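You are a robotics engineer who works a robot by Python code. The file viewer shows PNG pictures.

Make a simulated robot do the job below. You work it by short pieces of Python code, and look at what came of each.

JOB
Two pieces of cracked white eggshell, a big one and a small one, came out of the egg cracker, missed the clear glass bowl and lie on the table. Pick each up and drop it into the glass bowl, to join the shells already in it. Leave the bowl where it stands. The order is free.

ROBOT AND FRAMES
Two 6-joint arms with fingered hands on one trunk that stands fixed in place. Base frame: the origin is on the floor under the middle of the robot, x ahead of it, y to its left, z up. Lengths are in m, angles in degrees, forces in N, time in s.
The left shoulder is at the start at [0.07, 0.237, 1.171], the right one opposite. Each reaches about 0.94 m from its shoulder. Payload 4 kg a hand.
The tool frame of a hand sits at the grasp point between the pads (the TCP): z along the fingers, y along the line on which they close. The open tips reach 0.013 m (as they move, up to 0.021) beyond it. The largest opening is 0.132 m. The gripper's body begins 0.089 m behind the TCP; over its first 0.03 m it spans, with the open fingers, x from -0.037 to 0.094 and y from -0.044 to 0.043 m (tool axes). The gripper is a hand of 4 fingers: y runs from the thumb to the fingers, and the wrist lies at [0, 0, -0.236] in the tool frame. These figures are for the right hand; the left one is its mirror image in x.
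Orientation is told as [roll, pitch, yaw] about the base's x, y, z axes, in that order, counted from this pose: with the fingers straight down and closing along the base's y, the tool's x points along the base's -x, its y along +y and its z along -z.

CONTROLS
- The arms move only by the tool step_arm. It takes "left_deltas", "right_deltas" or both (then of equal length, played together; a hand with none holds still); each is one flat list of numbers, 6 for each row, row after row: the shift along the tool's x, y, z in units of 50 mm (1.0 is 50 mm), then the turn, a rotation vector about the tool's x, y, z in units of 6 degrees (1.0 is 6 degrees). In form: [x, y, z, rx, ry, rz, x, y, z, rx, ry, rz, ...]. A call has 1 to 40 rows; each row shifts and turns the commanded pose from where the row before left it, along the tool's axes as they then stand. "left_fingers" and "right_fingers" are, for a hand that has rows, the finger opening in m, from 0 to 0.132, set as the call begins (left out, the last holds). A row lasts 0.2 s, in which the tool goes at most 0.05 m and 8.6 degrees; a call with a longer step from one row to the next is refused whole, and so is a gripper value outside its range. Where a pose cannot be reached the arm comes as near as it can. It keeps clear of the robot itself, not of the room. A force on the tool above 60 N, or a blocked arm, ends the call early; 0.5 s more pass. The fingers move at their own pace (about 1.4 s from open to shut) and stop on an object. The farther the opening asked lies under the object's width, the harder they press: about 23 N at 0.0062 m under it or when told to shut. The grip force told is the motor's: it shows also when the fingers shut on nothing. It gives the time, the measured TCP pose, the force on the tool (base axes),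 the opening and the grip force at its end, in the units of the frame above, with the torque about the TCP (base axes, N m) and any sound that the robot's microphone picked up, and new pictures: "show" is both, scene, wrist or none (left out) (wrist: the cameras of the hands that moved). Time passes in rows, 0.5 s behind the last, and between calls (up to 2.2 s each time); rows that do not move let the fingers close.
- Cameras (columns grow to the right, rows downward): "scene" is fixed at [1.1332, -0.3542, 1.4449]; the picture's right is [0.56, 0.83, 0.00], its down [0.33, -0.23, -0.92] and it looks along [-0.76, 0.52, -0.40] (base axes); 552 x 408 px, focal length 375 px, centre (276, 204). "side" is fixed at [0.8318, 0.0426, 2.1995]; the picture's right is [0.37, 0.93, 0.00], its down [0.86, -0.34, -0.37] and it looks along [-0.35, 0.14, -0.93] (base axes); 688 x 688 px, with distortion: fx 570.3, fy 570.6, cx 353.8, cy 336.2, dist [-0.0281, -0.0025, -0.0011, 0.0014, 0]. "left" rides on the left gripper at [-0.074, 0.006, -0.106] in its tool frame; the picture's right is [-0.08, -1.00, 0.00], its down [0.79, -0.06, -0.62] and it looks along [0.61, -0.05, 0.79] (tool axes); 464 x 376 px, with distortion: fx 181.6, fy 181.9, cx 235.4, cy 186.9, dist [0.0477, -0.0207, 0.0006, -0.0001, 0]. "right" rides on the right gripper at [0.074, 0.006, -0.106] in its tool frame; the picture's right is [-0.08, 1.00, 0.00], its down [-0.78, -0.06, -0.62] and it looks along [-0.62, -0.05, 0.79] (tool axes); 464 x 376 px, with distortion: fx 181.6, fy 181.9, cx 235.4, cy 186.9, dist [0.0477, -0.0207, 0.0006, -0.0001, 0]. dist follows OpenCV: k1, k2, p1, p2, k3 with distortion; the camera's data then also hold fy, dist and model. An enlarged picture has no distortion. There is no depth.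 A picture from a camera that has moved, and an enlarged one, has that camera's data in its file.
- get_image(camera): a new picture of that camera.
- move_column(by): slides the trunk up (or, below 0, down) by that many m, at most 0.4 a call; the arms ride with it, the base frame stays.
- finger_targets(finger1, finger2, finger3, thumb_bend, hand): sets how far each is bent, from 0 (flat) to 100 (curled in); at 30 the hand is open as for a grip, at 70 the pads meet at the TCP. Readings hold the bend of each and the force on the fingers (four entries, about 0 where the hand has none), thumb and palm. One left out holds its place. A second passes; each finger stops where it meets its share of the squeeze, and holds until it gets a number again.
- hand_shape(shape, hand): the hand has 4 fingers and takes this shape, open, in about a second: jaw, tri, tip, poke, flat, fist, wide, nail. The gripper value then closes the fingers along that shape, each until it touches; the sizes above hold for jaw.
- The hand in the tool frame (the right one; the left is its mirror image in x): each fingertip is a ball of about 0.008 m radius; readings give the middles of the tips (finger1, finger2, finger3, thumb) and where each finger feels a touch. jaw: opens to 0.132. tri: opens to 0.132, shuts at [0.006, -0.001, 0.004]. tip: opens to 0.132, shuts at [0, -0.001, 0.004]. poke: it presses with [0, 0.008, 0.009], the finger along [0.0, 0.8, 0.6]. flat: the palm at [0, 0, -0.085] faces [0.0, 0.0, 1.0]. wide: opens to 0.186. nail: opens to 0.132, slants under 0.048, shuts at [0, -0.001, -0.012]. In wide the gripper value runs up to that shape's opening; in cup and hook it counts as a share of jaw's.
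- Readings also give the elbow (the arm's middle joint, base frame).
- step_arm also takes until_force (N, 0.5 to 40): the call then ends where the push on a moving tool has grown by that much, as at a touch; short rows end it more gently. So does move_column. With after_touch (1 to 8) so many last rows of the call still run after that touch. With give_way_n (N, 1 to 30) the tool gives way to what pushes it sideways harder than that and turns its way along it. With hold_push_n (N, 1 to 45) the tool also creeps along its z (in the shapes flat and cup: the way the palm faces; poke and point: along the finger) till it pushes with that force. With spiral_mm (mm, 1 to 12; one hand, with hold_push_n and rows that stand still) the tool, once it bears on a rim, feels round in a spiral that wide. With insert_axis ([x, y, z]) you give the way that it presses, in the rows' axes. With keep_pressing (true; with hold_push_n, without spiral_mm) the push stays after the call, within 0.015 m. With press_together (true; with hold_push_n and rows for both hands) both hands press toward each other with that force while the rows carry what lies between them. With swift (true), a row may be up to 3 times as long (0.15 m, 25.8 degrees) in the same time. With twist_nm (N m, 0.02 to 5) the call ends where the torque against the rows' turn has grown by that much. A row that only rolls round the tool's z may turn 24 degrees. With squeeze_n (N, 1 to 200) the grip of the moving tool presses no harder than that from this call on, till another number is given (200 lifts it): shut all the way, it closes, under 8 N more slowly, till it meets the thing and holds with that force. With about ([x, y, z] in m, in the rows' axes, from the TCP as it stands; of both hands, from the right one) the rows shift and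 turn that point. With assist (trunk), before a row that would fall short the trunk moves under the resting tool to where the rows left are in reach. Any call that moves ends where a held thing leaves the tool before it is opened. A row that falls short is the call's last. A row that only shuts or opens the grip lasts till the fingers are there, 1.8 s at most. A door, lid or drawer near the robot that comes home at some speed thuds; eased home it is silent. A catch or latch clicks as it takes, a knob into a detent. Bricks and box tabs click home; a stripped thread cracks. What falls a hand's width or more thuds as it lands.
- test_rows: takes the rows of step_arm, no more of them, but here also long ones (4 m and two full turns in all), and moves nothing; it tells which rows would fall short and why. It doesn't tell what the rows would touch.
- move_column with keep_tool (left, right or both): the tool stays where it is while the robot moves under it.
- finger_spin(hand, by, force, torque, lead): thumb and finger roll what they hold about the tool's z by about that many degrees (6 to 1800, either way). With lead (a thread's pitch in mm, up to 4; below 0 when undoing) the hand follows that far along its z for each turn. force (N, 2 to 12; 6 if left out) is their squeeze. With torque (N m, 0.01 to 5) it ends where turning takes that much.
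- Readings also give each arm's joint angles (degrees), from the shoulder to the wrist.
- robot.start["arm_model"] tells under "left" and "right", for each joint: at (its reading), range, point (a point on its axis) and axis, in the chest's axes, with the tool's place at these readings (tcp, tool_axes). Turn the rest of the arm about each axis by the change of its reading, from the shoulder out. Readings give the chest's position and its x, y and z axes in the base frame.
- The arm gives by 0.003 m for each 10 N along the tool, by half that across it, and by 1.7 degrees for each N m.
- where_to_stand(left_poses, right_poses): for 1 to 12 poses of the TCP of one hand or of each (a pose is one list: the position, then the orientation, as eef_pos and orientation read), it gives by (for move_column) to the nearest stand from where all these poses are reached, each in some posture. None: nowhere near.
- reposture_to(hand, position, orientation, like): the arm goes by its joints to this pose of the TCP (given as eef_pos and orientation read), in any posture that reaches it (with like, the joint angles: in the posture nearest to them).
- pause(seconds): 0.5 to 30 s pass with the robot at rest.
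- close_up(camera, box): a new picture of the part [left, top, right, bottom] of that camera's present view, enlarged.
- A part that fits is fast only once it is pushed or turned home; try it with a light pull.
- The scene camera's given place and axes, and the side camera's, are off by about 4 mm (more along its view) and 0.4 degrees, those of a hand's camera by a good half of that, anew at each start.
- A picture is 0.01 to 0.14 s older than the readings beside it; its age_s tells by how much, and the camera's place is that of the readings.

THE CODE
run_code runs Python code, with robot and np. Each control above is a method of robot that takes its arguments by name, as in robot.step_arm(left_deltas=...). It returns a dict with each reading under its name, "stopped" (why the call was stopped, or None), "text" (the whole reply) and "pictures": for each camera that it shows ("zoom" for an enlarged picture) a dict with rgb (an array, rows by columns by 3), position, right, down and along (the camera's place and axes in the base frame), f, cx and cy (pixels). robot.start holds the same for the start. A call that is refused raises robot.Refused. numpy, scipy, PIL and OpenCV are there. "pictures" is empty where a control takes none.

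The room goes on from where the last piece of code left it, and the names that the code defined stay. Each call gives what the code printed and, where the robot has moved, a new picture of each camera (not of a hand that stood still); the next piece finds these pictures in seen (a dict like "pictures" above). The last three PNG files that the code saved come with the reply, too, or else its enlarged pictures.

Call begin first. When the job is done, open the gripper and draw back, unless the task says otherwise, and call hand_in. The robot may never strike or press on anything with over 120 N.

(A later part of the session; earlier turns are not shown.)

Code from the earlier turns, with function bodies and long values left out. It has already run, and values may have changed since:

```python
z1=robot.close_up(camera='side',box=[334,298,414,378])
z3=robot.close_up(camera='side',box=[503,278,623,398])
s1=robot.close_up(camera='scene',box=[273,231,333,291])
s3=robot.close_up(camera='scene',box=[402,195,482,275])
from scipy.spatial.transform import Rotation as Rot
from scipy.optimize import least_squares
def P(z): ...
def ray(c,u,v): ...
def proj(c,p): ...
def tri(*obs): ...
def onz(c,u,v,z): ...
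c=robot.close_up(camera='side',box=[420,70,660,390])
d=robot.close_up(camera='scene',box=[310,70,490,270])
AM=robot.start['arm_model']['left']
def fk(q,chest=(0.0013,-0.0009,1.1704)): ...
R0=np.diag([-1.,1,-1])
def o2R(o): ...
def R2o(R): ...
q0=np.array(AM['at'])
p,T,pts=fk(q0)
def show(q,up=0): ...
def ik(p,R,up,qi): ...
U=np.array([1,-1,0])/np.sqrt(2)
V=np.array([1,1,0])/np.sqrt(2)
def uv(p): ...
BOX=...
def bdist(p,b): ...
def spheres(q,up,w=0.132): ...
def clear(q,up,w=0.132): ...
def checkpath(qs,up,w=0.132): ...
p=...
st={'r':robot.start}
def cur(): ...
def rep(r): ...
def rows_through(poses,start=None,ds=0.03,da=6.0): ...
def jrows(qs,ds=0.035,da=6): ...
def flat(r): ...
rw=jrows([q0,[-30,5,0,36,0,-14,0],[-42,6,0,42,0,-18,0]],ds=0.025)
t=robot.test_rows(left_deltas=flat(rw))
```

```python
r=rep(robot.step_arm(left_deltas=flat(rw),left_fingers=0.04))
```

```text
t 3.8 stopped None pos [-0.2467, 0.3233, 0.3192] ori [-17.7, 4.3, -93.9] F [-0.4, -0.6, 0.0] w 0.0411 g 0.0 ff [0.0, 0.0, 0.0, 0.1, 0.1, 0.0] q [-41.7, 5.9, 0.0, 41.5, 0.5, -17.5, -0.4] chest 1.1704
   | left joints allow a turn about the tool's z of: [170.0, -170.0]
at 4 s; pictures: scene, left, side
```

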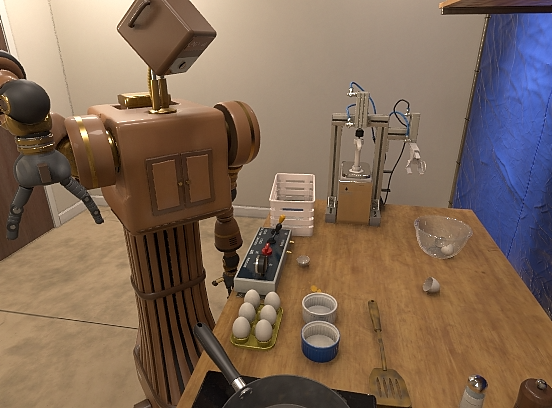

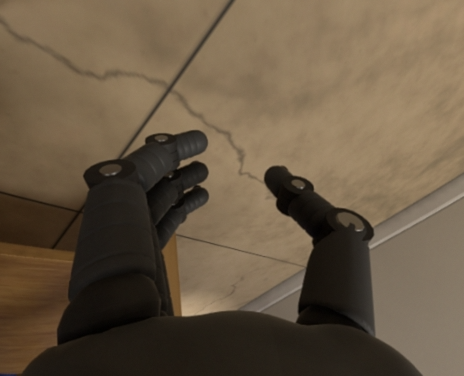

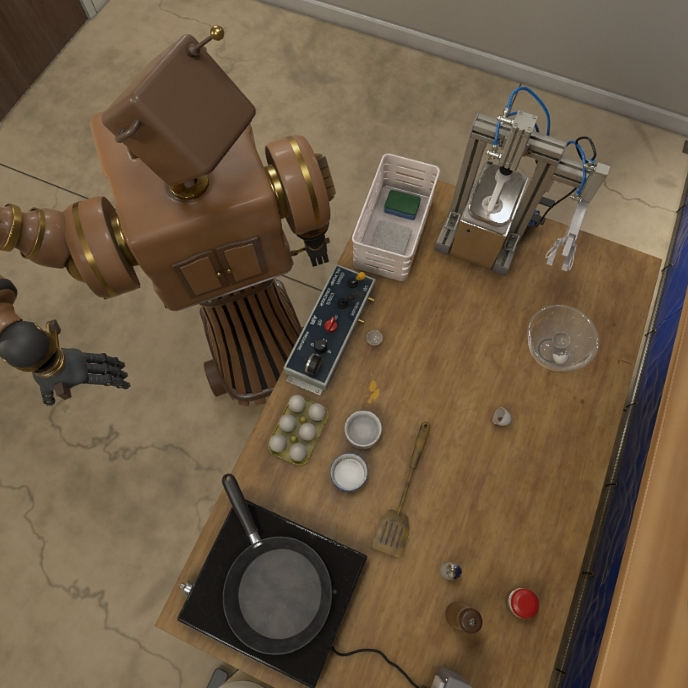

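```python
r=rep(robot.move_column(by=0.28))
qn=r['left_joint angles']
up=r['chest position'][2]-1.1704
pathA=[qn,[-58,5,0,70,0,-60,0],[-62,4,0,105,0,-105,0]]
pathB=[[-62,4,0,105,0,-105,0],[-62,5,0,138,8,-110,0],[-50,6,0,140,22,-110,0],[-25,8,0,138,22,-105,0]]
checkpath(pathA+pathB[1:],up,0.04)
rwA=jrows(pathA);print(len(rwA));print(robot.test_rows(left_deltas=flat(rwA))['text'])
```

```text
t 7.8 stopped None pos [-0.2463, 0.3242, 0.5988] ori [-17.8, 4.3, -93.8] F [0.8, -1.1, -0.7] w 0.0411 g 0.1 ff [0.0, 0.0, 0.1, 0.1, 0.0, 0.0] q [-41.6, 6.0, 0.0, 41.3, 0.5, -17.4, -0.4] chest 1.4506
{'table': 0.116, 'basket': 0.119, 'ctrl': 0.215, 'levers': 0.253, 'cracker': 0.279, 'fork': 0.486, 'shelf': 0.437}
[-58   5   0  70   0 -60   0] tcp [-0.3489  0.3001  0.737 ] z [-0.7398  0.0859 -0.6674] elbow [-0.215   0.2671  1.235 ] wrist [-0.174   0.2798  0.8947] o [-48.1   2.6 -94.2]
{'table': 0.145, 'basket': 0.056, 'ctrl': 0.133, 'levers': 0.131, 'cracker': 0.284, 'fork': 0.483, 'shelf': 0.589}
[ -62    4    0  105    0 -105    0] tcp [-0.2279  0.2733  0.8734] z [-0.8807  0.0698 -0.4686] elbow [-0.2298  0.2609  1.2553] wrist [-0.0198  0.2568  0.9841] o [-62.    1.9 -93.5]
{'table': 0.138, 'basket': 0.055, 'ctrl': 0.12, 'levers': 0.119, 'cracker': 0.259, 'fork': 0.432, 'shelf': 0.685}
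[ -62    5    0  138    8 -110    0] tcp [-0.0395  0.234   0.9474] z [-0.5639 -0.0538 -0.8241] elbow [-0.2294  0.2671  1.2555] wrist [0.0938 0.2468 1.1422] o [-34.1  -5.4 -92.5]
{'table': 0.149, 'basket': 0.049, 'ctrl': 0.101, 'levers': 0.081, 'cracker': 0.254, 'fork': 0.406, 'shelf': 0.746}
[ -50    6    0  140   22 -110    0] tcp [0.0722 0.1856 0.9548] z [-0.3665 -0.2641 -0.8921] elbow [-0.1817  0.2733  1.1977] wrist [0.1589 0.248  1.1657] o [-20.1 -18.1 -94.6]
{'table': 0.148, 'basket': 0.086, 'ctrl': 0.091, 'levers': 0.036, 'cracker': 0.236, 'fork': 0.379, 'shelf': 0.754}
[ -25    8    0  138   22 -105    0] tcp [0.2974 0.1946 0.9908] z [ 0.0939 -0.2481 -0.9642] elbow [-0.0504  0.2858  1.116 ] wrist [0.2753 0.2533 1.2187] o [   8.2  -13.  -102. ]
16
every row is in reach
left fingertips at the last pose, as now bent (base frame): [[-0.221, 0.252, 0.846], [-0.219, 0.274, 0.847], [-0.218, 0.297, 0.848], [-0.245, 0.274, 0.899]]
at 8 s; pictures: scene, right, left, side
```

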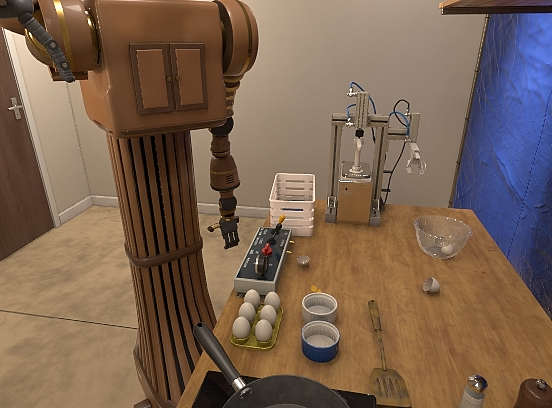

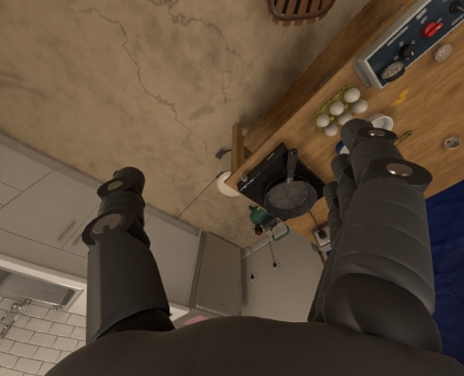

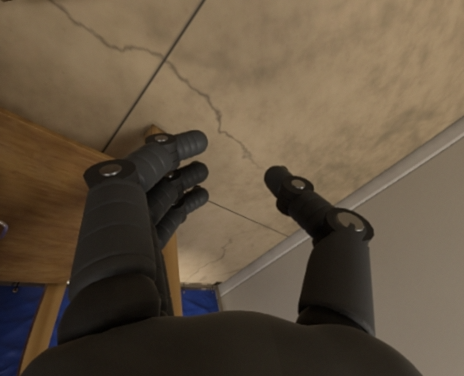

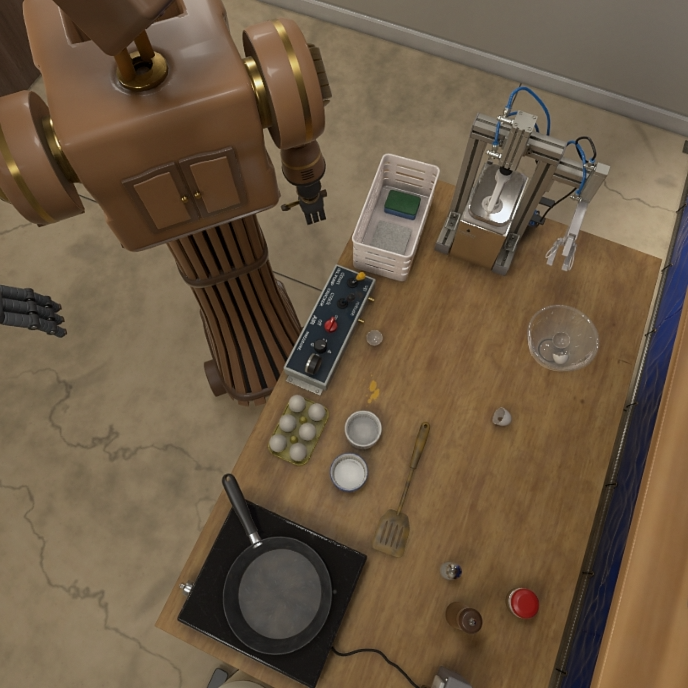

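```python
r=rep(robot.step_arm(left_deltas=flat(rwA)))
up=r['chest position'][2]-1.1704
pathB=[r['left_joint angles'],[-62,5,0,138,5,-110,0],[-50,5,0,141,12,-110,0],[-35,5,0,142,12,-110,0],[-18,8,0,136,10,-110,0]]
checkpath(pathB,up,0.04)
rwB=jrows(pathB,ds=0.025);print(len(rwB));print(robot.test_rows(left_deltas=flat(rwB))['text'])
```

```text
t 11.5 stopped None pos [-0.2281, 0.2749, 0.8749] ori [-62.2, 2.0, -94.0] F [0.4, -0.2, -0.1] w 0.0411 g 0.1 ff [0.0, 0.1, 0.0, 0.0, 0.1, 0.1] q [-61.9, 3.7, 0.0, 105.1, -0.7, -105.4, -0.3] chest 1.4506
   | left joints allow a turn about the tool's z of: [170.0, -170.0]
{'table': 0.135, 'basket': 0.049, 'ctrl': 0.119, 'levers': 0.116, 'cracker': 0.259, 'fork': 0.432, 'shelf': 0.685}
[ -62    5    0  138    5 -110    0] tcp [-0.0389  0.2456  0.9466] z [-0.5614 -0.0048 -0.8275] elbow [-0.2294  0.2671  1.2555] wrist [0.0938 0.2468 1.1422] o [-34.1  -2.5 -93.2]
{'table': 0.143, 'basket': 0.035, 'ctrl': 0.09, 'levers': 0.064, 'cracker': 0.257, 'fork': 0.408, 'shelf': 0.746}
[ -50    5    0  141   12 -110    0] tcp [0.0797 0.217  0.9508] z [-0.3362 -0.121  -0.934 ] elbow [-0.1822  0.2671  1.1973] wrist [0.1592 0.2456 1.1715] o [-19.1  -8.8 -94. ]
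{'table': 0.146, 'basket': 0.055, 'ctrl': 0.09, 'levers': 0.038, 'cracker': 0.252, 'fork': 0.392, 'shelf': 0.753}
[ -35    5    0  142   12 -110    0] tcp [0.2117 0.2165 0.9756] z [-0.066  -0.1218 -0.9904] elbow [-0.108   0.2671  1.1404] wrist [0.2273 0.2453 1.2097] o [ -3.   -7.4 -96.4]
{'table': 0.178, 'basket': 0.125, 'ctrl': 0.12, 'levers': 0.055, 'cracker': 0.231, 'fork': 0.374, 'shelf': 0.785}
[ -18    8    0  136   10 -110    0] tcp [0.3372 0.2456 1.0002] z [ 0.1284 -0.0379 -0.991 ] elbow [-0.0087  0.2858  1.1036] wrist [0.3069 0.2545 1.2344] o [  7.6  -1.2 -97.1]
27
every row is in reach
left fingertips at the last pose, as now bent (base frame): [[0.362, 0.222, 0.997], [0.365, 0.244, 0.997], [0.368, 0.267, 0.996], [0.309, 0.251, 0.991]]
at 11 s; pictures: scene, left, side
```

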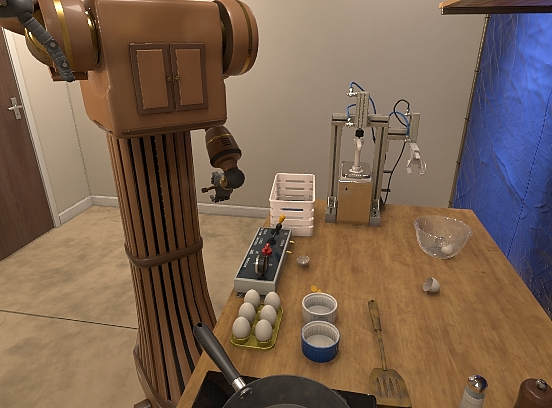

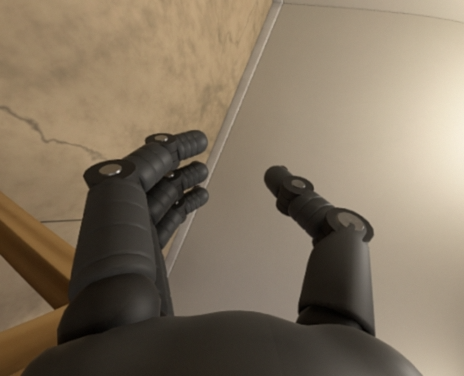

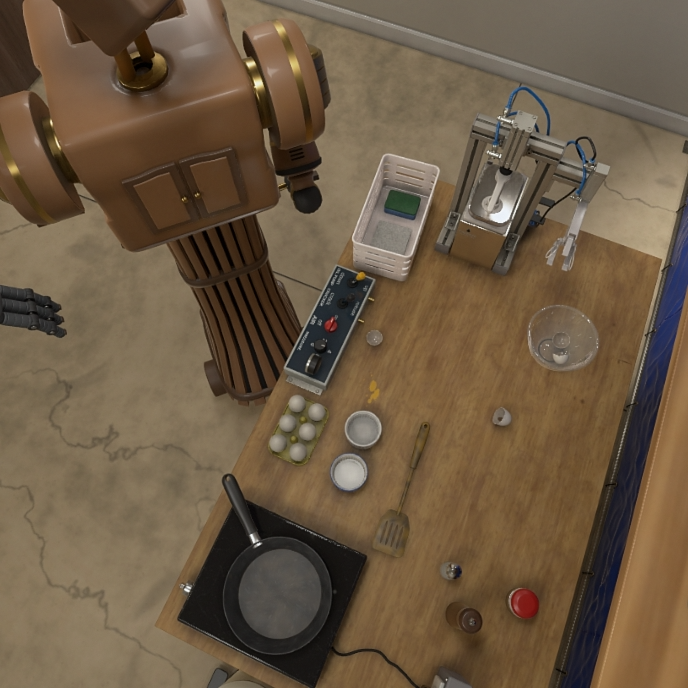

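```python
r=rep(robot.step_arm(left_deltas=flat(rwB)))
```

```text
t 17.4 stopped None pos [0.3383, 0.247, 0.9973] ori [7.2, -1.3, -97.0] F [-0.3, 0.3, 0.2] w 0.0411 g 0.1 ff [0.1, 0.0, 0.1, 0.0, 0.0, 0.0] q [-17.7, 8.3, 0.0, 135.3, 10.4, -110.0, 0.3] chest 1.4506
   | left joints allow a turn about the tool's z of: [170.0, -170.0]
at 17 s; pictures: scene, left, side
```

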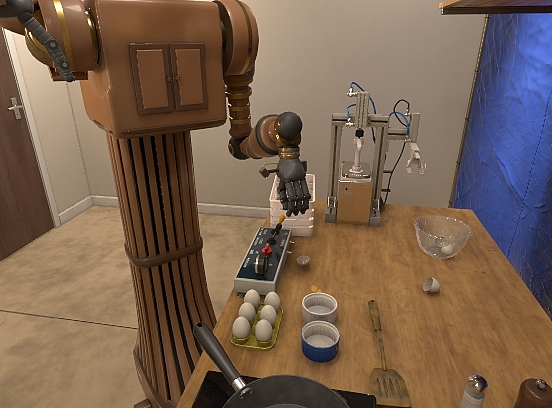

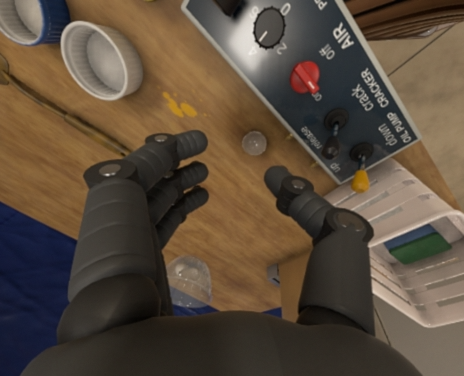

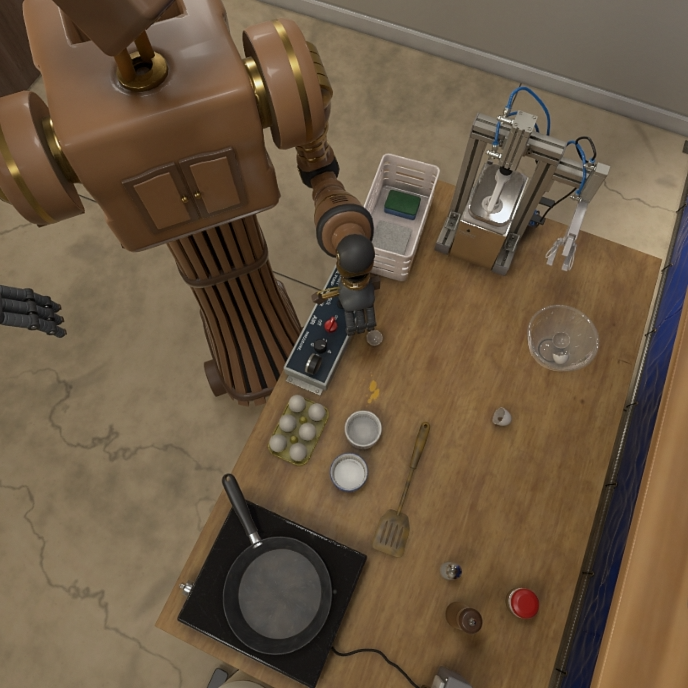

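```python
def go(p,o=None,ds=0.025,da=7,test=True,**kw):
    p0,Rc=cur()
    R=Rc if o is None else (o2R(o) if np.ndim(o)==1 else o)
    rw=rows_through([(np.array(p,float),R)],ds=ds,da=da)
    if test:
        t=robot.test_rows(left_deltas=flat(rw))['text']
        if 'every row is in reach' not in t:
            print(t);raise RuntimeError('not in reach')
    return rep(robot.step_arm(left_deltas=flat(rw),**kw))
w1=robot.close_up(camera='left',box=[225,113,285,173])
go([0.36,0.32,0.96],[0,0,35])
r=rep(robot.hand_shape(shape='tri',hand='left'));print(r['left_fingertips'],r['left_bend'])
r=rep(robot.step_arm(left_deltas=[0]*6,left_fingers=0.06));print(r['left_fingertips'],r['left_bend'])
```

```text
t 21.6 stopped None pos [0.3587, 0.3209, 0.9611] ori [-0.3, 0.0, 35.2] F [0.2, 0.2, 0.4] w 0.0411 g 0.0 ff [0.1, 0.1, 0.0, 0.0, 0.1, 0.0] q [-12.8, 24.8, 0.0, 122.2, 25.3, -106.2, 138.7] chest 1.4506
   | left joints allow a turn about the tool's z of: [310.0, -30.0]
t 22.5 stopped None pos [0.3586, 0.3206, 0.9612] ori [-0.3, -0.1, 35.0] F [0.3, -0.4, 0.2] w 0.1321 g 0.1 ff [0.0, 0.0, 0.0, 0.1, 0.0, 0.1] q [-12.8, 24.8, 0.0, 122.2, 25.3, -106.2, 138.5] chest 1.4506
[[-0.0229, 0.073, 0.006], [-0.0001, 0.0728, 0.0058], [0.0227, 0.0962, -0.0071], [0.0005, -0.0711, 0.0052]] [30.0, 30.0, 8.0, 31.0]
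t 24.8 stopped None pos [0.3586, 0.3206, 0.9612] ori [-0.3, -0.1, 35.0] F [-0.1, 0.0, -0.6] w 0.058 g 0.0 ff [0.1, 0.0, 0.0, 0.1, 0.1, 0.1] q [-12.8, 24.8, 0.0, 122.2, 25.3, -106.2, 138.5] chest 1.4506
   | left joints allow a turn about the tool's z of: [310.0, -30.0]
[[-0.023, 0.0384, 0.0048], [0.0004, 0.0374, 0.0047], [0.0227, 0.0962, -0.0071], [0.0004, -0.0391, 0.0024]] [52.0, 52.0, 7.0, 52.0]
at 25 s; pictures: scene, left, side, 025_zoom.png
```

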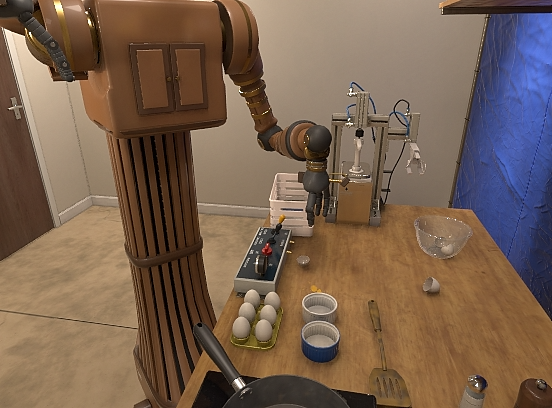

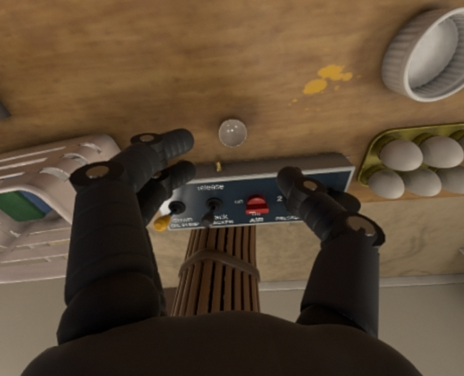

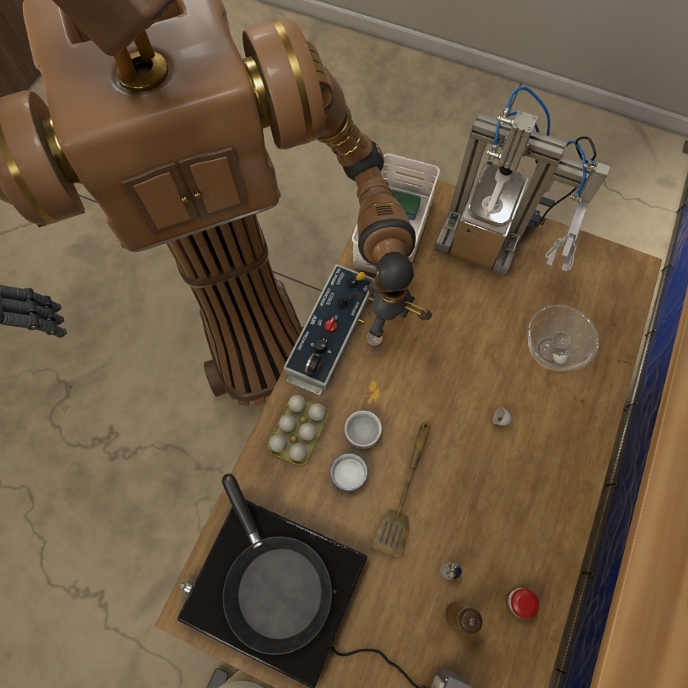

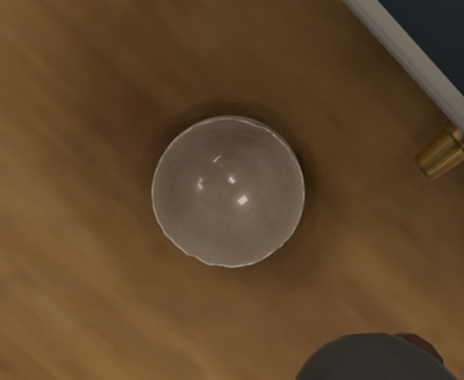

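```python
w2=robot.close_up(camera='left',box=[203,103,263,163])
r=rep(robot.hand_shape(shape='jaw',hand='left'))
go([0.335,0.306,0.90],[0,0,30],left_fingers=0.062)
print(st['r']['left_fingertips'])
im=robot.get_image(camera='left')['pictures']['left']
u_,v_=proj(im,[0.3293,0.3009,0.7968])[0];print(u_,v_)
w3=robot.close_up(camera='left',box=[int(u_)-35,int(v_)-35,int(u_)+35,int(v_)+35])
```

```text
t 25.7 stopped None pos [0.3586, 0.3206, 0.9612] ori [-0.3, -0.1, 35.0] F [0.0, -0.3, -0.3] w 0.1315 g 0.1 ff [0.1, 0.1, 0.1, 0.1, 0.1, 0.0] q [-12.8, 24.8, 0.0, 122.2, 25.3, -106.2, 138.5] chest 1.4506
t 26.8 stopped None pos [0.335, 0.3068, 0.9] ori [0.3, -0.2, 30.1] F [-0.1, 1.1, 0.4] w 0.0815 g 0.1 ff [0.0, 0.1, 0.0, 0.0, 0.0, 0.0] q [-17.9, 17.4, 0.0, 117.4, 16.3, -98.4, 127.9] chest 1.4506
   | left joints allow a turn about the tool's z of: [300.0, -40.0]
[[-0.0227, 0.0431, 0.0047], [-0.0005, 0.0436, 0.0049], [0.0226, 0.0438, 0.0054], [0.0004, -0.0548, 0.0035]]
235.9362675692055 132.46606203818237
at 27 s; pictures: scene, left, side, 031_zoom.png, 036_zoom.png
```

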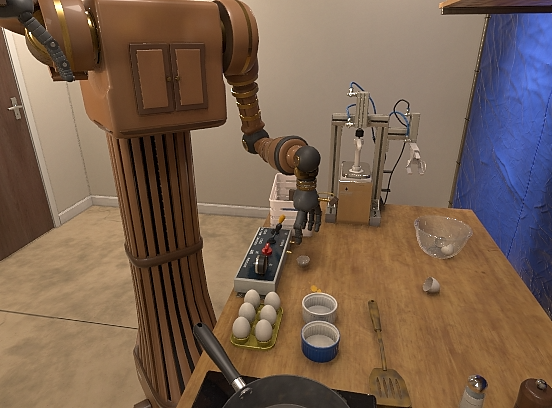

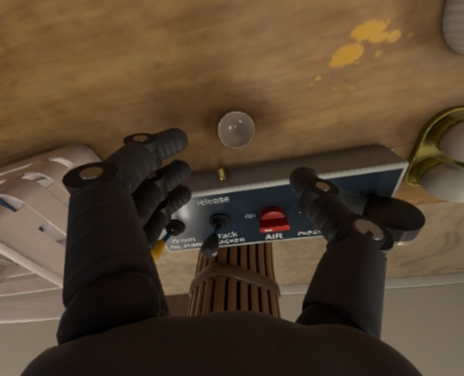

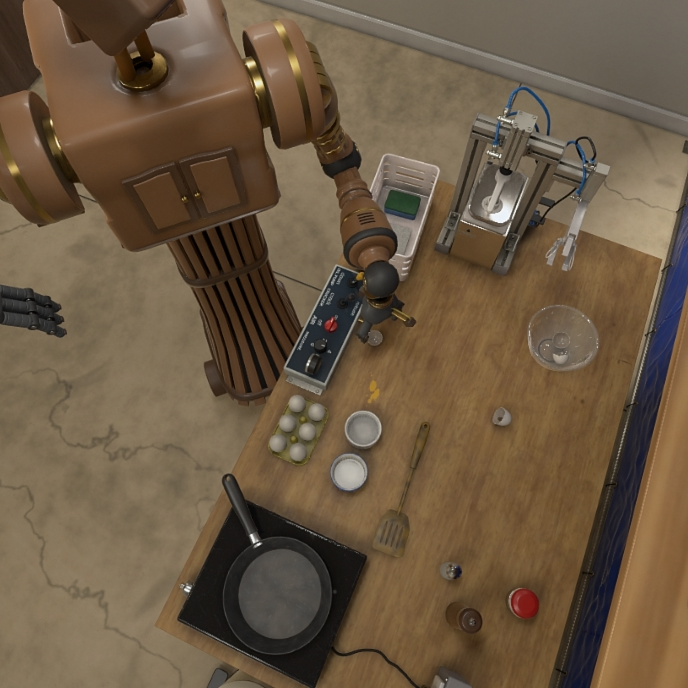

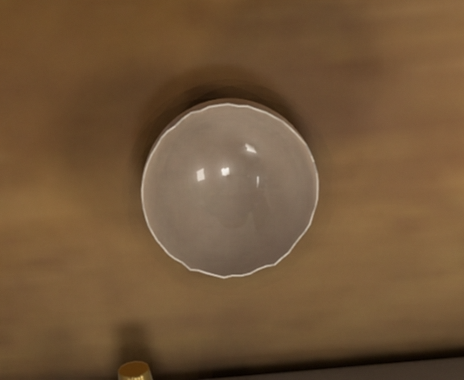

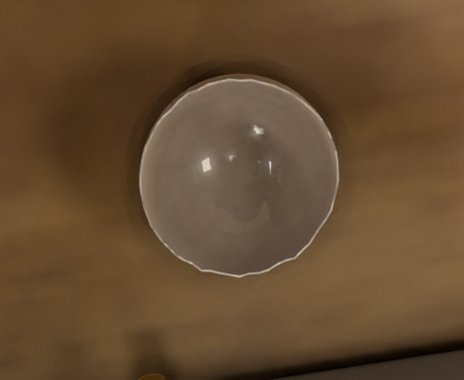

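```python
obs=[(w1,228,192),(w2,230,190),(w3,239,177)]
print(tri(*obs),tri(*obs,(z1,348,341),(s1,278,194)))
for o in obs: print(onz(*o,0.797))
for w,l,rr,v in ((w1,152,304,192),(w2,142,319,190),(w3,140,339,177)):
    print(np.linalg.norm(onz(w,l,v,0.797)-onz(w,rr,v,0.797)))
r=rep(robot.pause(seconds=0.5));print(r['left_fingertips'])
```

```text
(array([0.332 , 0.3037, 0.7999]), [0.0021, 0.0009, 0.0013]) (array([0.3307, 0.3024, 0.7974]), [0.0033, 0.0013, 0.0016, 0.0019, 0.0021])
[0.3302 0.306  0.797 ]
[0.3319 0.3027 0.797 ]
[0.3322 0.3025 0.797 ]
0.04212717034282247
0.04206596799267808
0.042430170495212166
t 27.9 stopped None pos [0.3351, 0.3069, 0.9] ori [0.3, -0.2, 30.1] F [0.7, -0.3, 0.1] w 0.0624 g 0.1 ff [0.0, 0.0, 0.1, 0.0, 0.0, 0.0] q [-17.9, 17.3, 0.0, 117.4, 16.3, -98.4, 128.0] chest 1.4506
[[-0.0228, 0.0386, 0.0053], [0.0002, 0.0375, 0.0056], [0.0227, 0.0391, 0.0055], [-0.0001, -0.0414, 0.0037]]
at 28 s; pictures: scene, left, side
```

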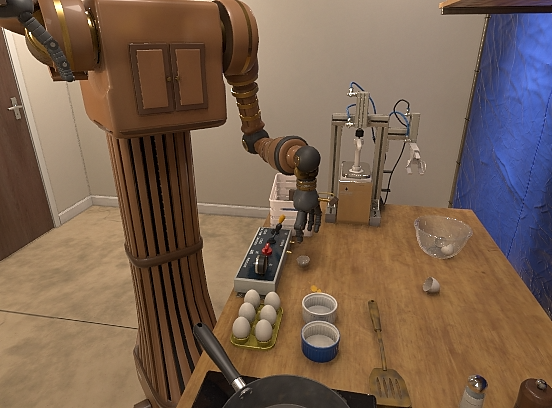

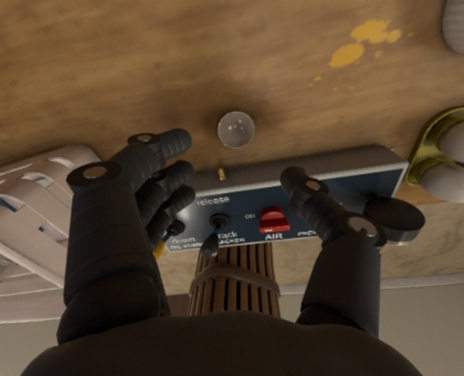

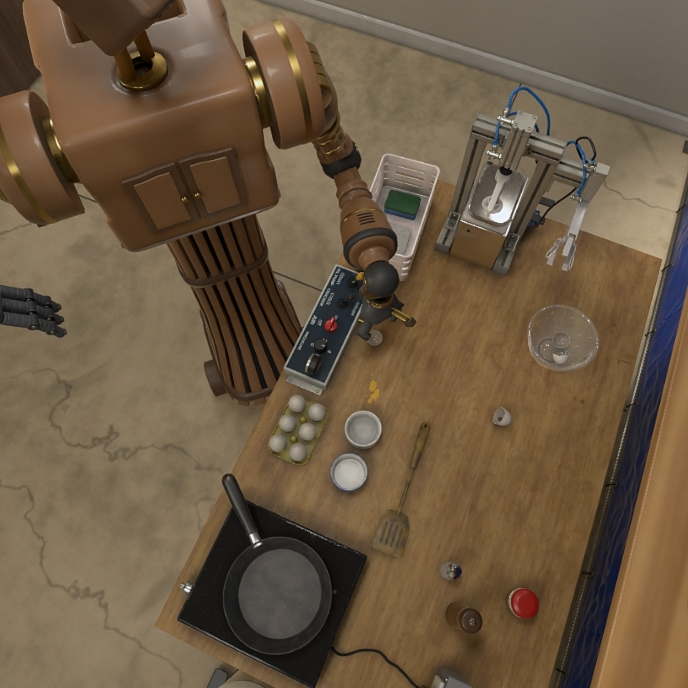

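```python
pz=[(138,320),(150,255),(190,198),(250,163),(315,153),(400,168),(470,210),(525,280),(549,370),(535,440),(480,500),(400,529)]
ps=[(133,148),(150,120),(210,104),(280,108),(350,127),(410,158),(432,190),(420,215),(380,228),(320,232),(250,223),(190,203),(150,175)]
def circ(x,n=720):
    nrm=np.array([x[3],x[4],1.]);nrm/=np.linalg.norm(nrm)
    e1=np.cross(nrm,[0,1,0]);e1/=np.linalg.norm(e1);e2=np.cross(nrm,e1)
    t=np.linspace(0,2*np.pi,n)
    return x[:3]+x[5]*(np.outer(np.cos(t),e1)+np.outer(np.sin(t),e2))
def segd(pp,pts):
    A=pp[:-1];D=pp[1:]-A;out=[]
    for q in pts:
        s=np.clip(((q-A)*D).sum(1)/(D*D).sum(1),0,1);out.append(np.linalg.norm(A+D*s[:,None]-q,axis=1).min())
    return np.array(out)
def fres(x): 
    cc=circ(x);return np.r_[segd(proj(z3,cc),np.array(pz)),segd(proj(s3,cc),np.array(ps))]
rb=least_squares(fres,[0.531,0.727,0.875,0.1,0.1,0.09],x_scale=[.01,.01,.01,.1,.1,.01]);print(rb.x,rb.fun.round(1))
cc=circ(rb.x);print('high',cc[cc[:,2].argmax()],'low',cc[cc[:,2].argmin()],uv(cc[cc[:,2].argmax()]),uv(cc[cc[:,2].argmin()]))
SM=np.array([0.3312,0.303,0.798])
yv=o2R([0,0,30])[:,1]
go(SM+0.0015*yv+[0,0,0.027],[0,0,30],ds=0.012)
im=robot.get_image(camera='left')['pictures']['left']
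u_,v_=proj(im,SM)[0];print(u_,v_)
w4=robot.close_up(camera='left',box=[int(u_)-80,int(v_)-65,int(u_)+80,int(v_)+65])
s4=robot.close_up(camera='scene',box=[263,215,343,285])
```

```text
[ 0.5303  0.7267  0.8752  0.0018 -0.007   0.0898] [1.  0.8 0.1 0.3 0.2 0.6 0.2 1.8 0.1 2.6 0.7 0.6 1.1 0.7 1.3 0.7 1.  0.7
 1.  0.1 1.9 0.7 1.1 2.  0.2]
high [0.508  0.8137 0.8759] low [0.553  0.6397 0.8745] [-0.2162  0.9345  0.8759] [-0.0613  0.8434  0.8745]
t 29.6 stopped None pos [0.3321, 0.3031, 0.8236] ori [0.1, 0.4, 30.0] F [0.7, -0.3, 0.2] w 0.0624 g 0.1 ff [0.1, 0.1, 0.0, 0.0, 0.1, 0.0] q [-17.9, 12.9, 0.0, 105.2, 12.5, -87.3, 123.4] chest 1.4506
   | left joints allow a turn about the tool's z of: [290.0, -40.0]
234.3395141695805 158.4482975124725
at 30 s; pictures: scene, left, side, 043_zoom.png, 044_zoom.png
```

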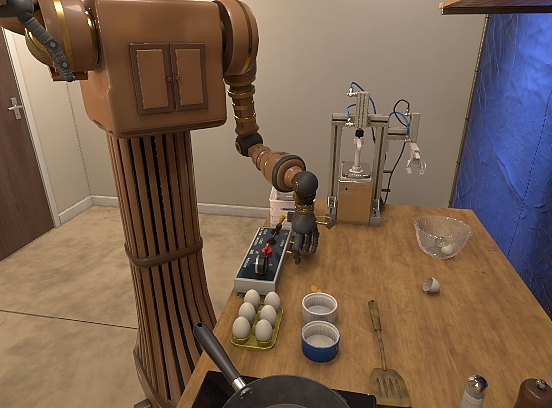

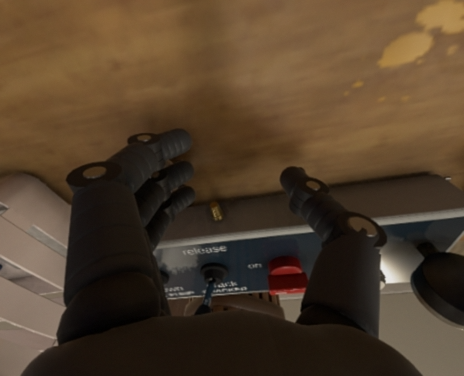

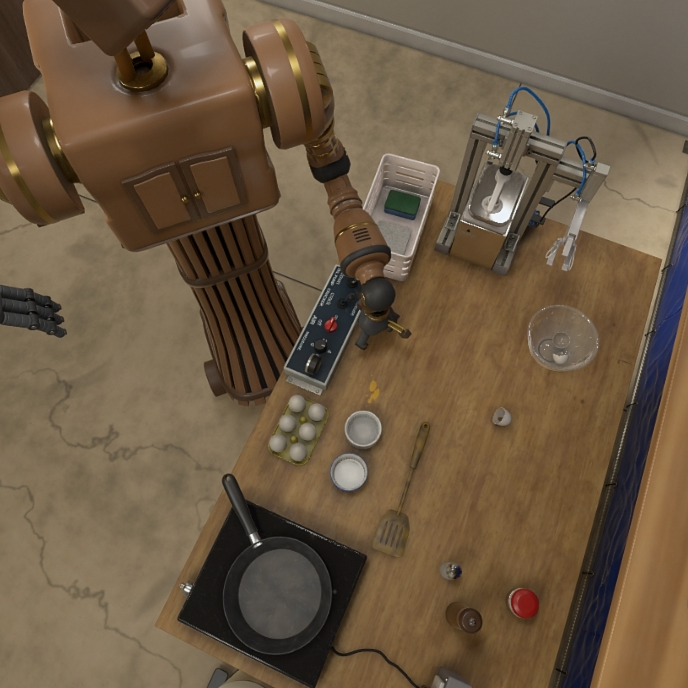

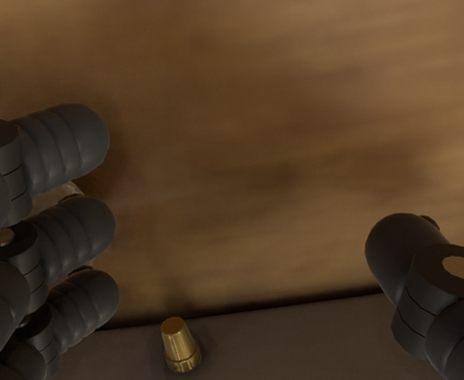

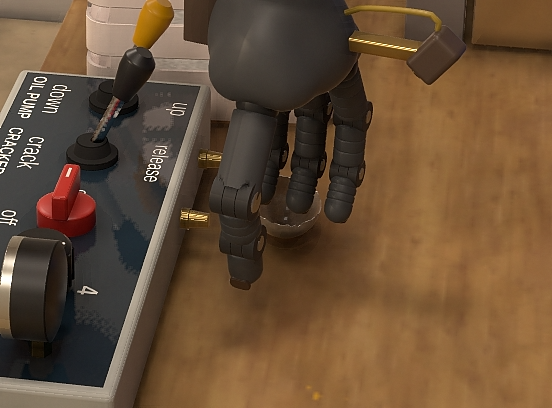

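```python
p0,_=cur()
go([p0[0],p0[1],0.92],[0,0,30],ds=0.015)
r=rep(robot.pause(seconds=1))
z5=robot.close_up(camera='side',box=[340,280,420,360])
s5=robot.close_up(camera='scene',box=[275,222,335,282])
```

```text
t 32.6 stopped None pos [0.3308, 0.3021, 0.9216] ori [-0.2, -0.4, 30.1] F [-0.1, 0.2, 0.6] w 0.0624 g 0.1 ff [0.0, 0.0, 0.1, 0.1, 0.1, 0.1] q [-18.7, 18.8, 0.0, 121.6, 18.0, -100.9, 130.0] chest 1.4506
   | left joints allow a turn about the tool's z of: [300.0, -40.0]
t 33.6 stopped None pos [0.3311, 0.3022, 0.9214] ori [-0.3, -0.3, 30.0] F [0.3, 0.2, 0.8] w 0.0624 g 0.0 ff [0.0, 0.0, 0.0, 0.0, 0.0, 0.0] q [-18.7, 18.8, 0.0, 121.5, 18.1, -100.9, 129.9] chest 1.4506
at 34 s; pictures: scene, left, side, 049_zoom.png, 050_zoom.png
```

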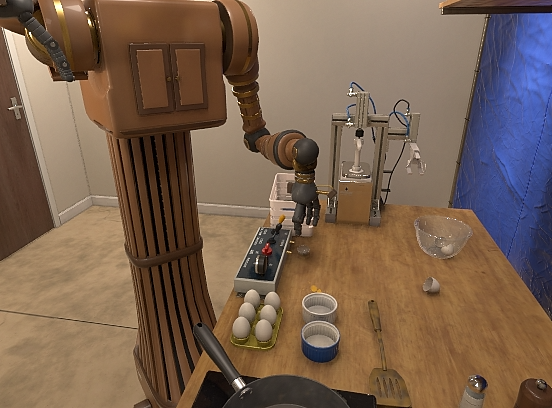

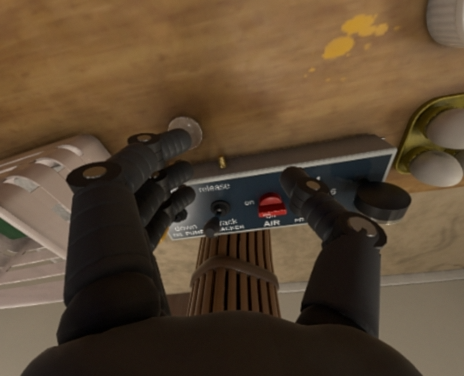

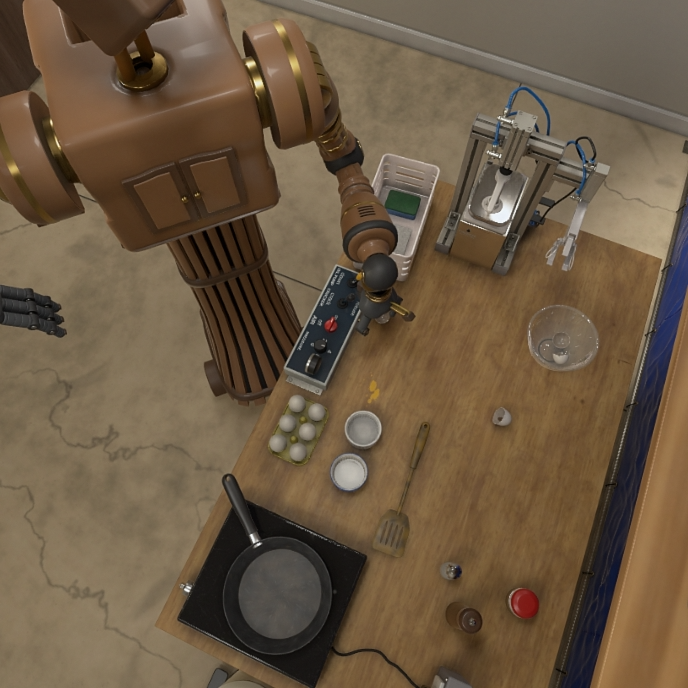

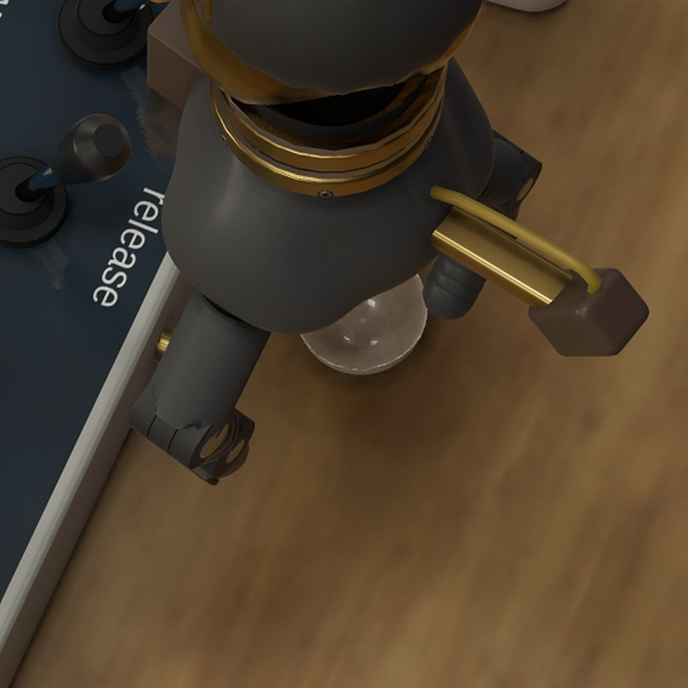

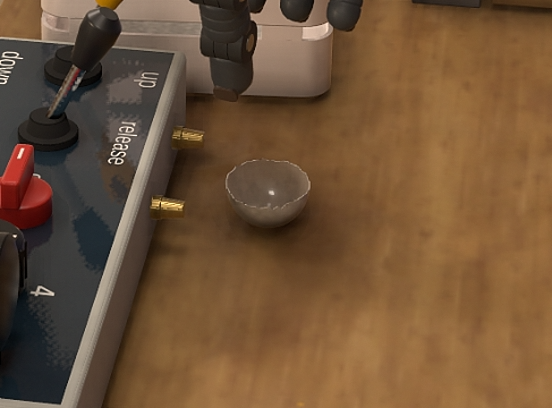

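```python
p,e_=tri((z5,363,311),(s5,268,184));print(p,e_,uv(p),onz(s5,268,184,0.7968))
SM=p+[0.002,0.002,0.001]
go([SM[0]+0.003,SM[1]+0.003,0.92],[0,0,30],ds=0.02)
im=robot.get_image(camera='left')['pictures']['left']
u_,v_=proj(im,SM)[0];print(u_,v_)
w5=robot.close_up(camera='left',box=[int(u_)-35,int(v_)-35,int(u_)+35,int(v_)+35])
q,err=ik(np.array([SM[0],SM[1],0.794]),o2R([0,0,30]),0.28,st['r']['left_joint angles']);print(q,err,clear(q,0.28,0.062))
```

```text
[0.2788 0.3436 0.7967] [0.0007, 0.0007] [-0.0458  0.4401  0.7967] [0.2784 0.3431 0.7968]
t 34.8 stopped None pos [0.2822, 0.3507, 0.9188] ori [0.1, 0.1, 30.0] F [0.1, 0.5, 1.0] w 0.0624 g 0.1 ff [0.0, 0.0, 0.0, 0.0, 0.0, 0.1] q [-29.3, 36.3, 0.0, 124.5, 31.2, -90.0, 139.7] chest 1.4503
   | left joints allow a turn about the tool's z of: [310.0, -30.0]
237.69291532977314 122.73910829063948
[-25.6104  20.8253   0.     103.5739  19.2029 -77.1665 124.9135] 1.0101834647809305e-14 {'table': 0.001, 'basket': 0.036, 'ctrl': 0.025, 'levers': 0.018, 'cracker': 0.152, 'fork': 0.284, 'shelf': 0.608}
at 35 s; pictures: scene, left, side, 055_zoom.png
```

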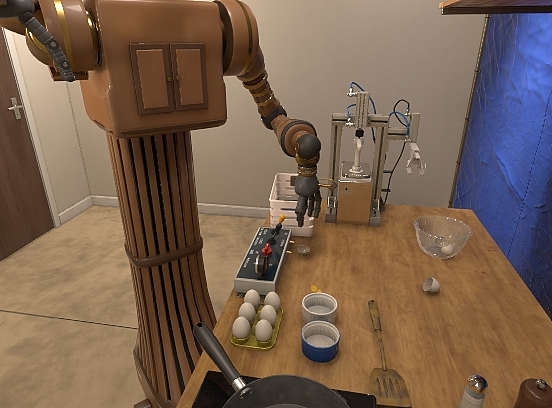

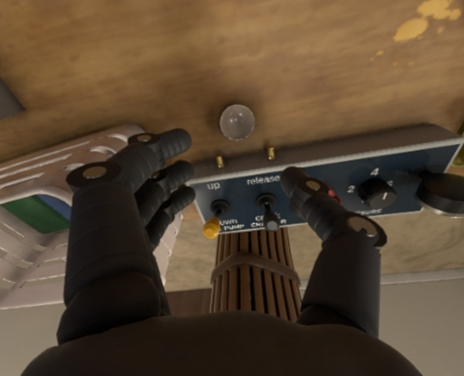

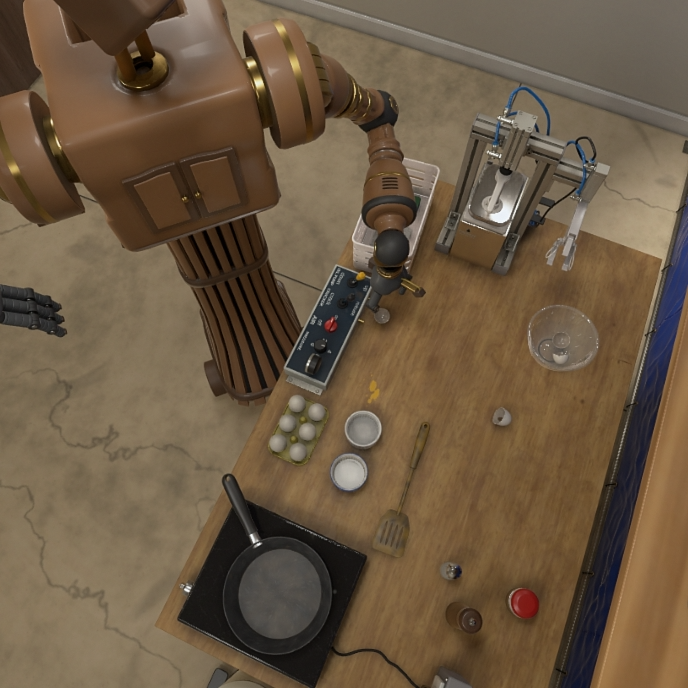

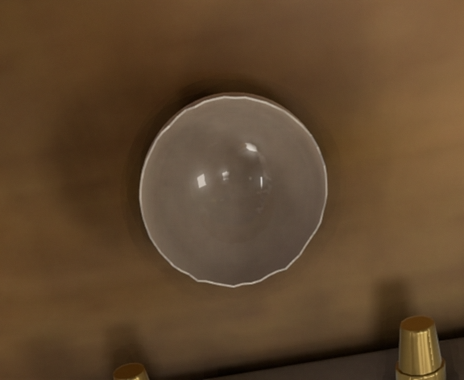

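```python
print(onz(w5,233,192,0.798))
s6=robot.close_up(camera='scene',box=[260,160,350,260])
z6=robot.close_up(camera='side',box=[335,235,435,335])
```

```text
[0.2806 0.3463 0.798 ]
at 35 s; pictures: 057_zoom.png, 058_zoom.png
```

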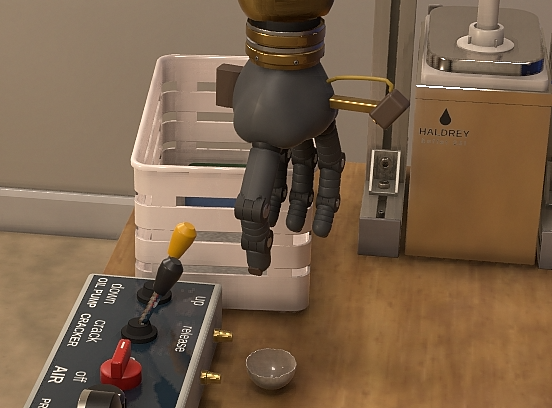

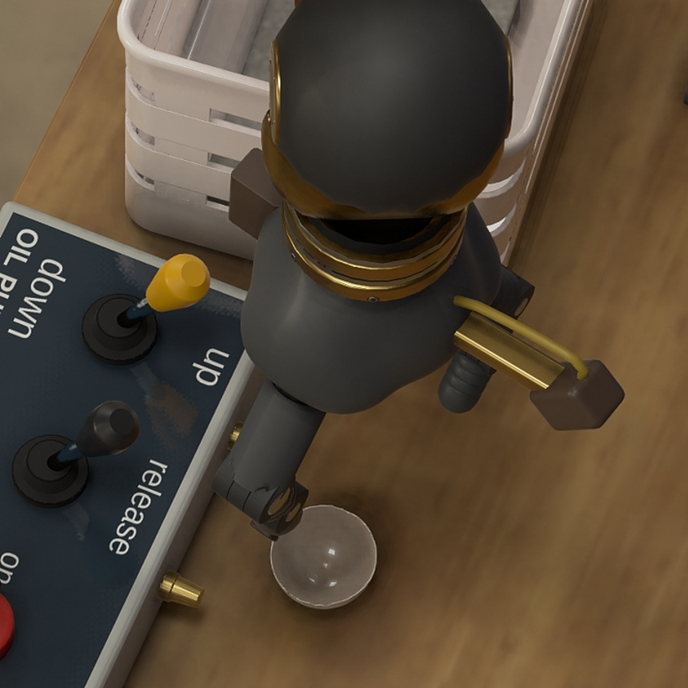

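```python
p0,Rc=cur()
for o in (((s6,217,105),(z6,229,222)),((s6,217,67),(z6,231,172))):
    p,e_=tri(*o);print(p,e_,Rc.T@(p-p0),uv(p))
print('lever top',[(uv(tri(*o)[0])) for o in (((s6,186,224),(z6,187,270)),((s6,173,259),(z6,118,418)))])
SM=np.array([0.2802,0.3458,0.798])
go(SM+0.0015*yv+[0,0,0.035],[0,0,30],ds=0.008)
im=robot.get_image(camera='left')['pictures']['left']
u_,v_=proj(im,SM)[0];print(u_,v_)
w4=robot.close_up(camera='left',box=[int(u_)-80,int(v_)-65,int(u_)+80,int(v_)+65])
s4=robot.close_up(camera='scene',box=[263,200,343,275])
```

```text
[0.2384 0.3135 1.0192] [0.0009, 0.0009] [ 0.0567 -0.0101 -0.1003] [-0.0531  0.3903  1.0192]
[0.2365 0.3143 1.0498] [0.0009, 0.0009] [ 0.058  -0.0085 -0.1309] [-0.055   0.3895  1.0498]
lever top [array([-0.0919,  0.36  ,  0.8958]), array([-0.025 ,  0.3609,  0.8961])]
t 37.3 stopped None pos [0.2815, 0.3446, 0.8338] ori [0.1, 0.1, 30.0] F [-0.1, -1.1, -0.6] w 0.0624 g 0.0 ff [0.0, 0.1, 0.0, 0.1, 0.0, 0.1] q [-27.2, 24.3, 0.0, 110.9, 21.7, -82.3, 128.5] chest 1.4514
   | left joints allow a turn about the tool's z of: [300.0, -40.0]
235.04505876100365 153.47731101987915
at 37 s; pictures: scene, left, side, 062_zoom.png, 063_zoom.png
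```

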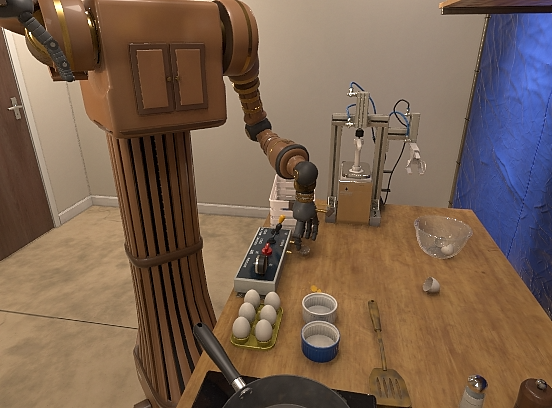

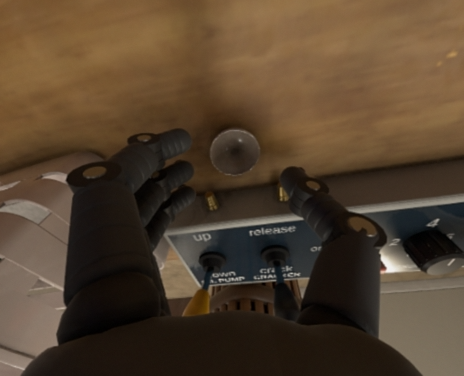

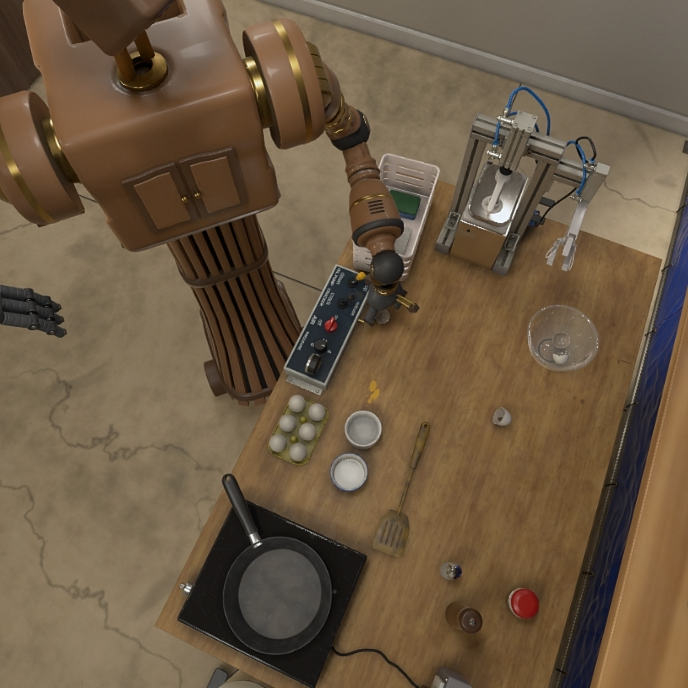

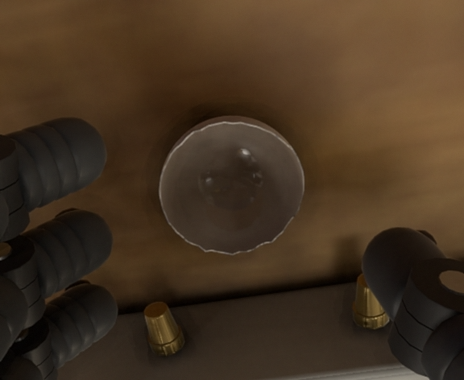

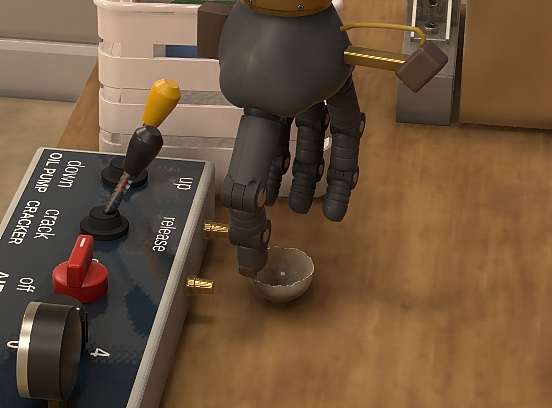

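```python
p=onz(w4,232,188,0.798);print(p, tri((w4,232,188),(w5,233,192),(z6,324,556),(s6,271,361)))
go(SM+0.001*yv+[0,0,-0.003],[0,0,30],ds=0.005,until_force=4)
r=rep(robot.pause(seconds=0.5))
im=robot.get_image(camera='left')['pictures']['left']
u_,v_=proj(im,SM)[0];print(u_,v_)
w4=robot.close_up(camera='left',box=[int(u_)-80,int(v_)-65,int(u_)+80,int(v_)+65])
s4=robot.close_up(camera='scene',box=[263,200,343,275])
```

```text
[0.2808 0.3462 0.798 ] (array([0.2789, 0.3448, 0.7969]), [0.0015, 0.0018, 0.001, 0.0024])
t 39.3 stopped None pos [0.2784, 0.3467, 0.7942] ori [-0.1, -0.1, 30.1] F [0.1, -0.3, 1.7] w 0.0624 g 0.1 ff [0.0, 0.1, 0.8, 0.0, 0.0, 0.0] q [-26.0, 21.1, 0.0, 103.8, 19.4, -76.7, 125.1] chest 1.4514
   | left joints allow a turn about the tool's z of: [290.0, -40.0]
t 39.8 stopped None pos [0.2786, 0.3469, 0.7942] ori [-0.1, -0.2, 30.0] F [0.0, -0.7, 0.2] w 0.0624 g 0.1 ff [0.0, 0.1, 0.1, 0.1, 0.1, 0.0] q [-26.0, 21.1, 0.0, 103.8, 19.4, -76.7, 125.1] chest 1.4514
237.41988236235798 179.2021261458046
at 40 s; pictures: scene, left, side, 069_zoom.png, 070_zoom.png
```

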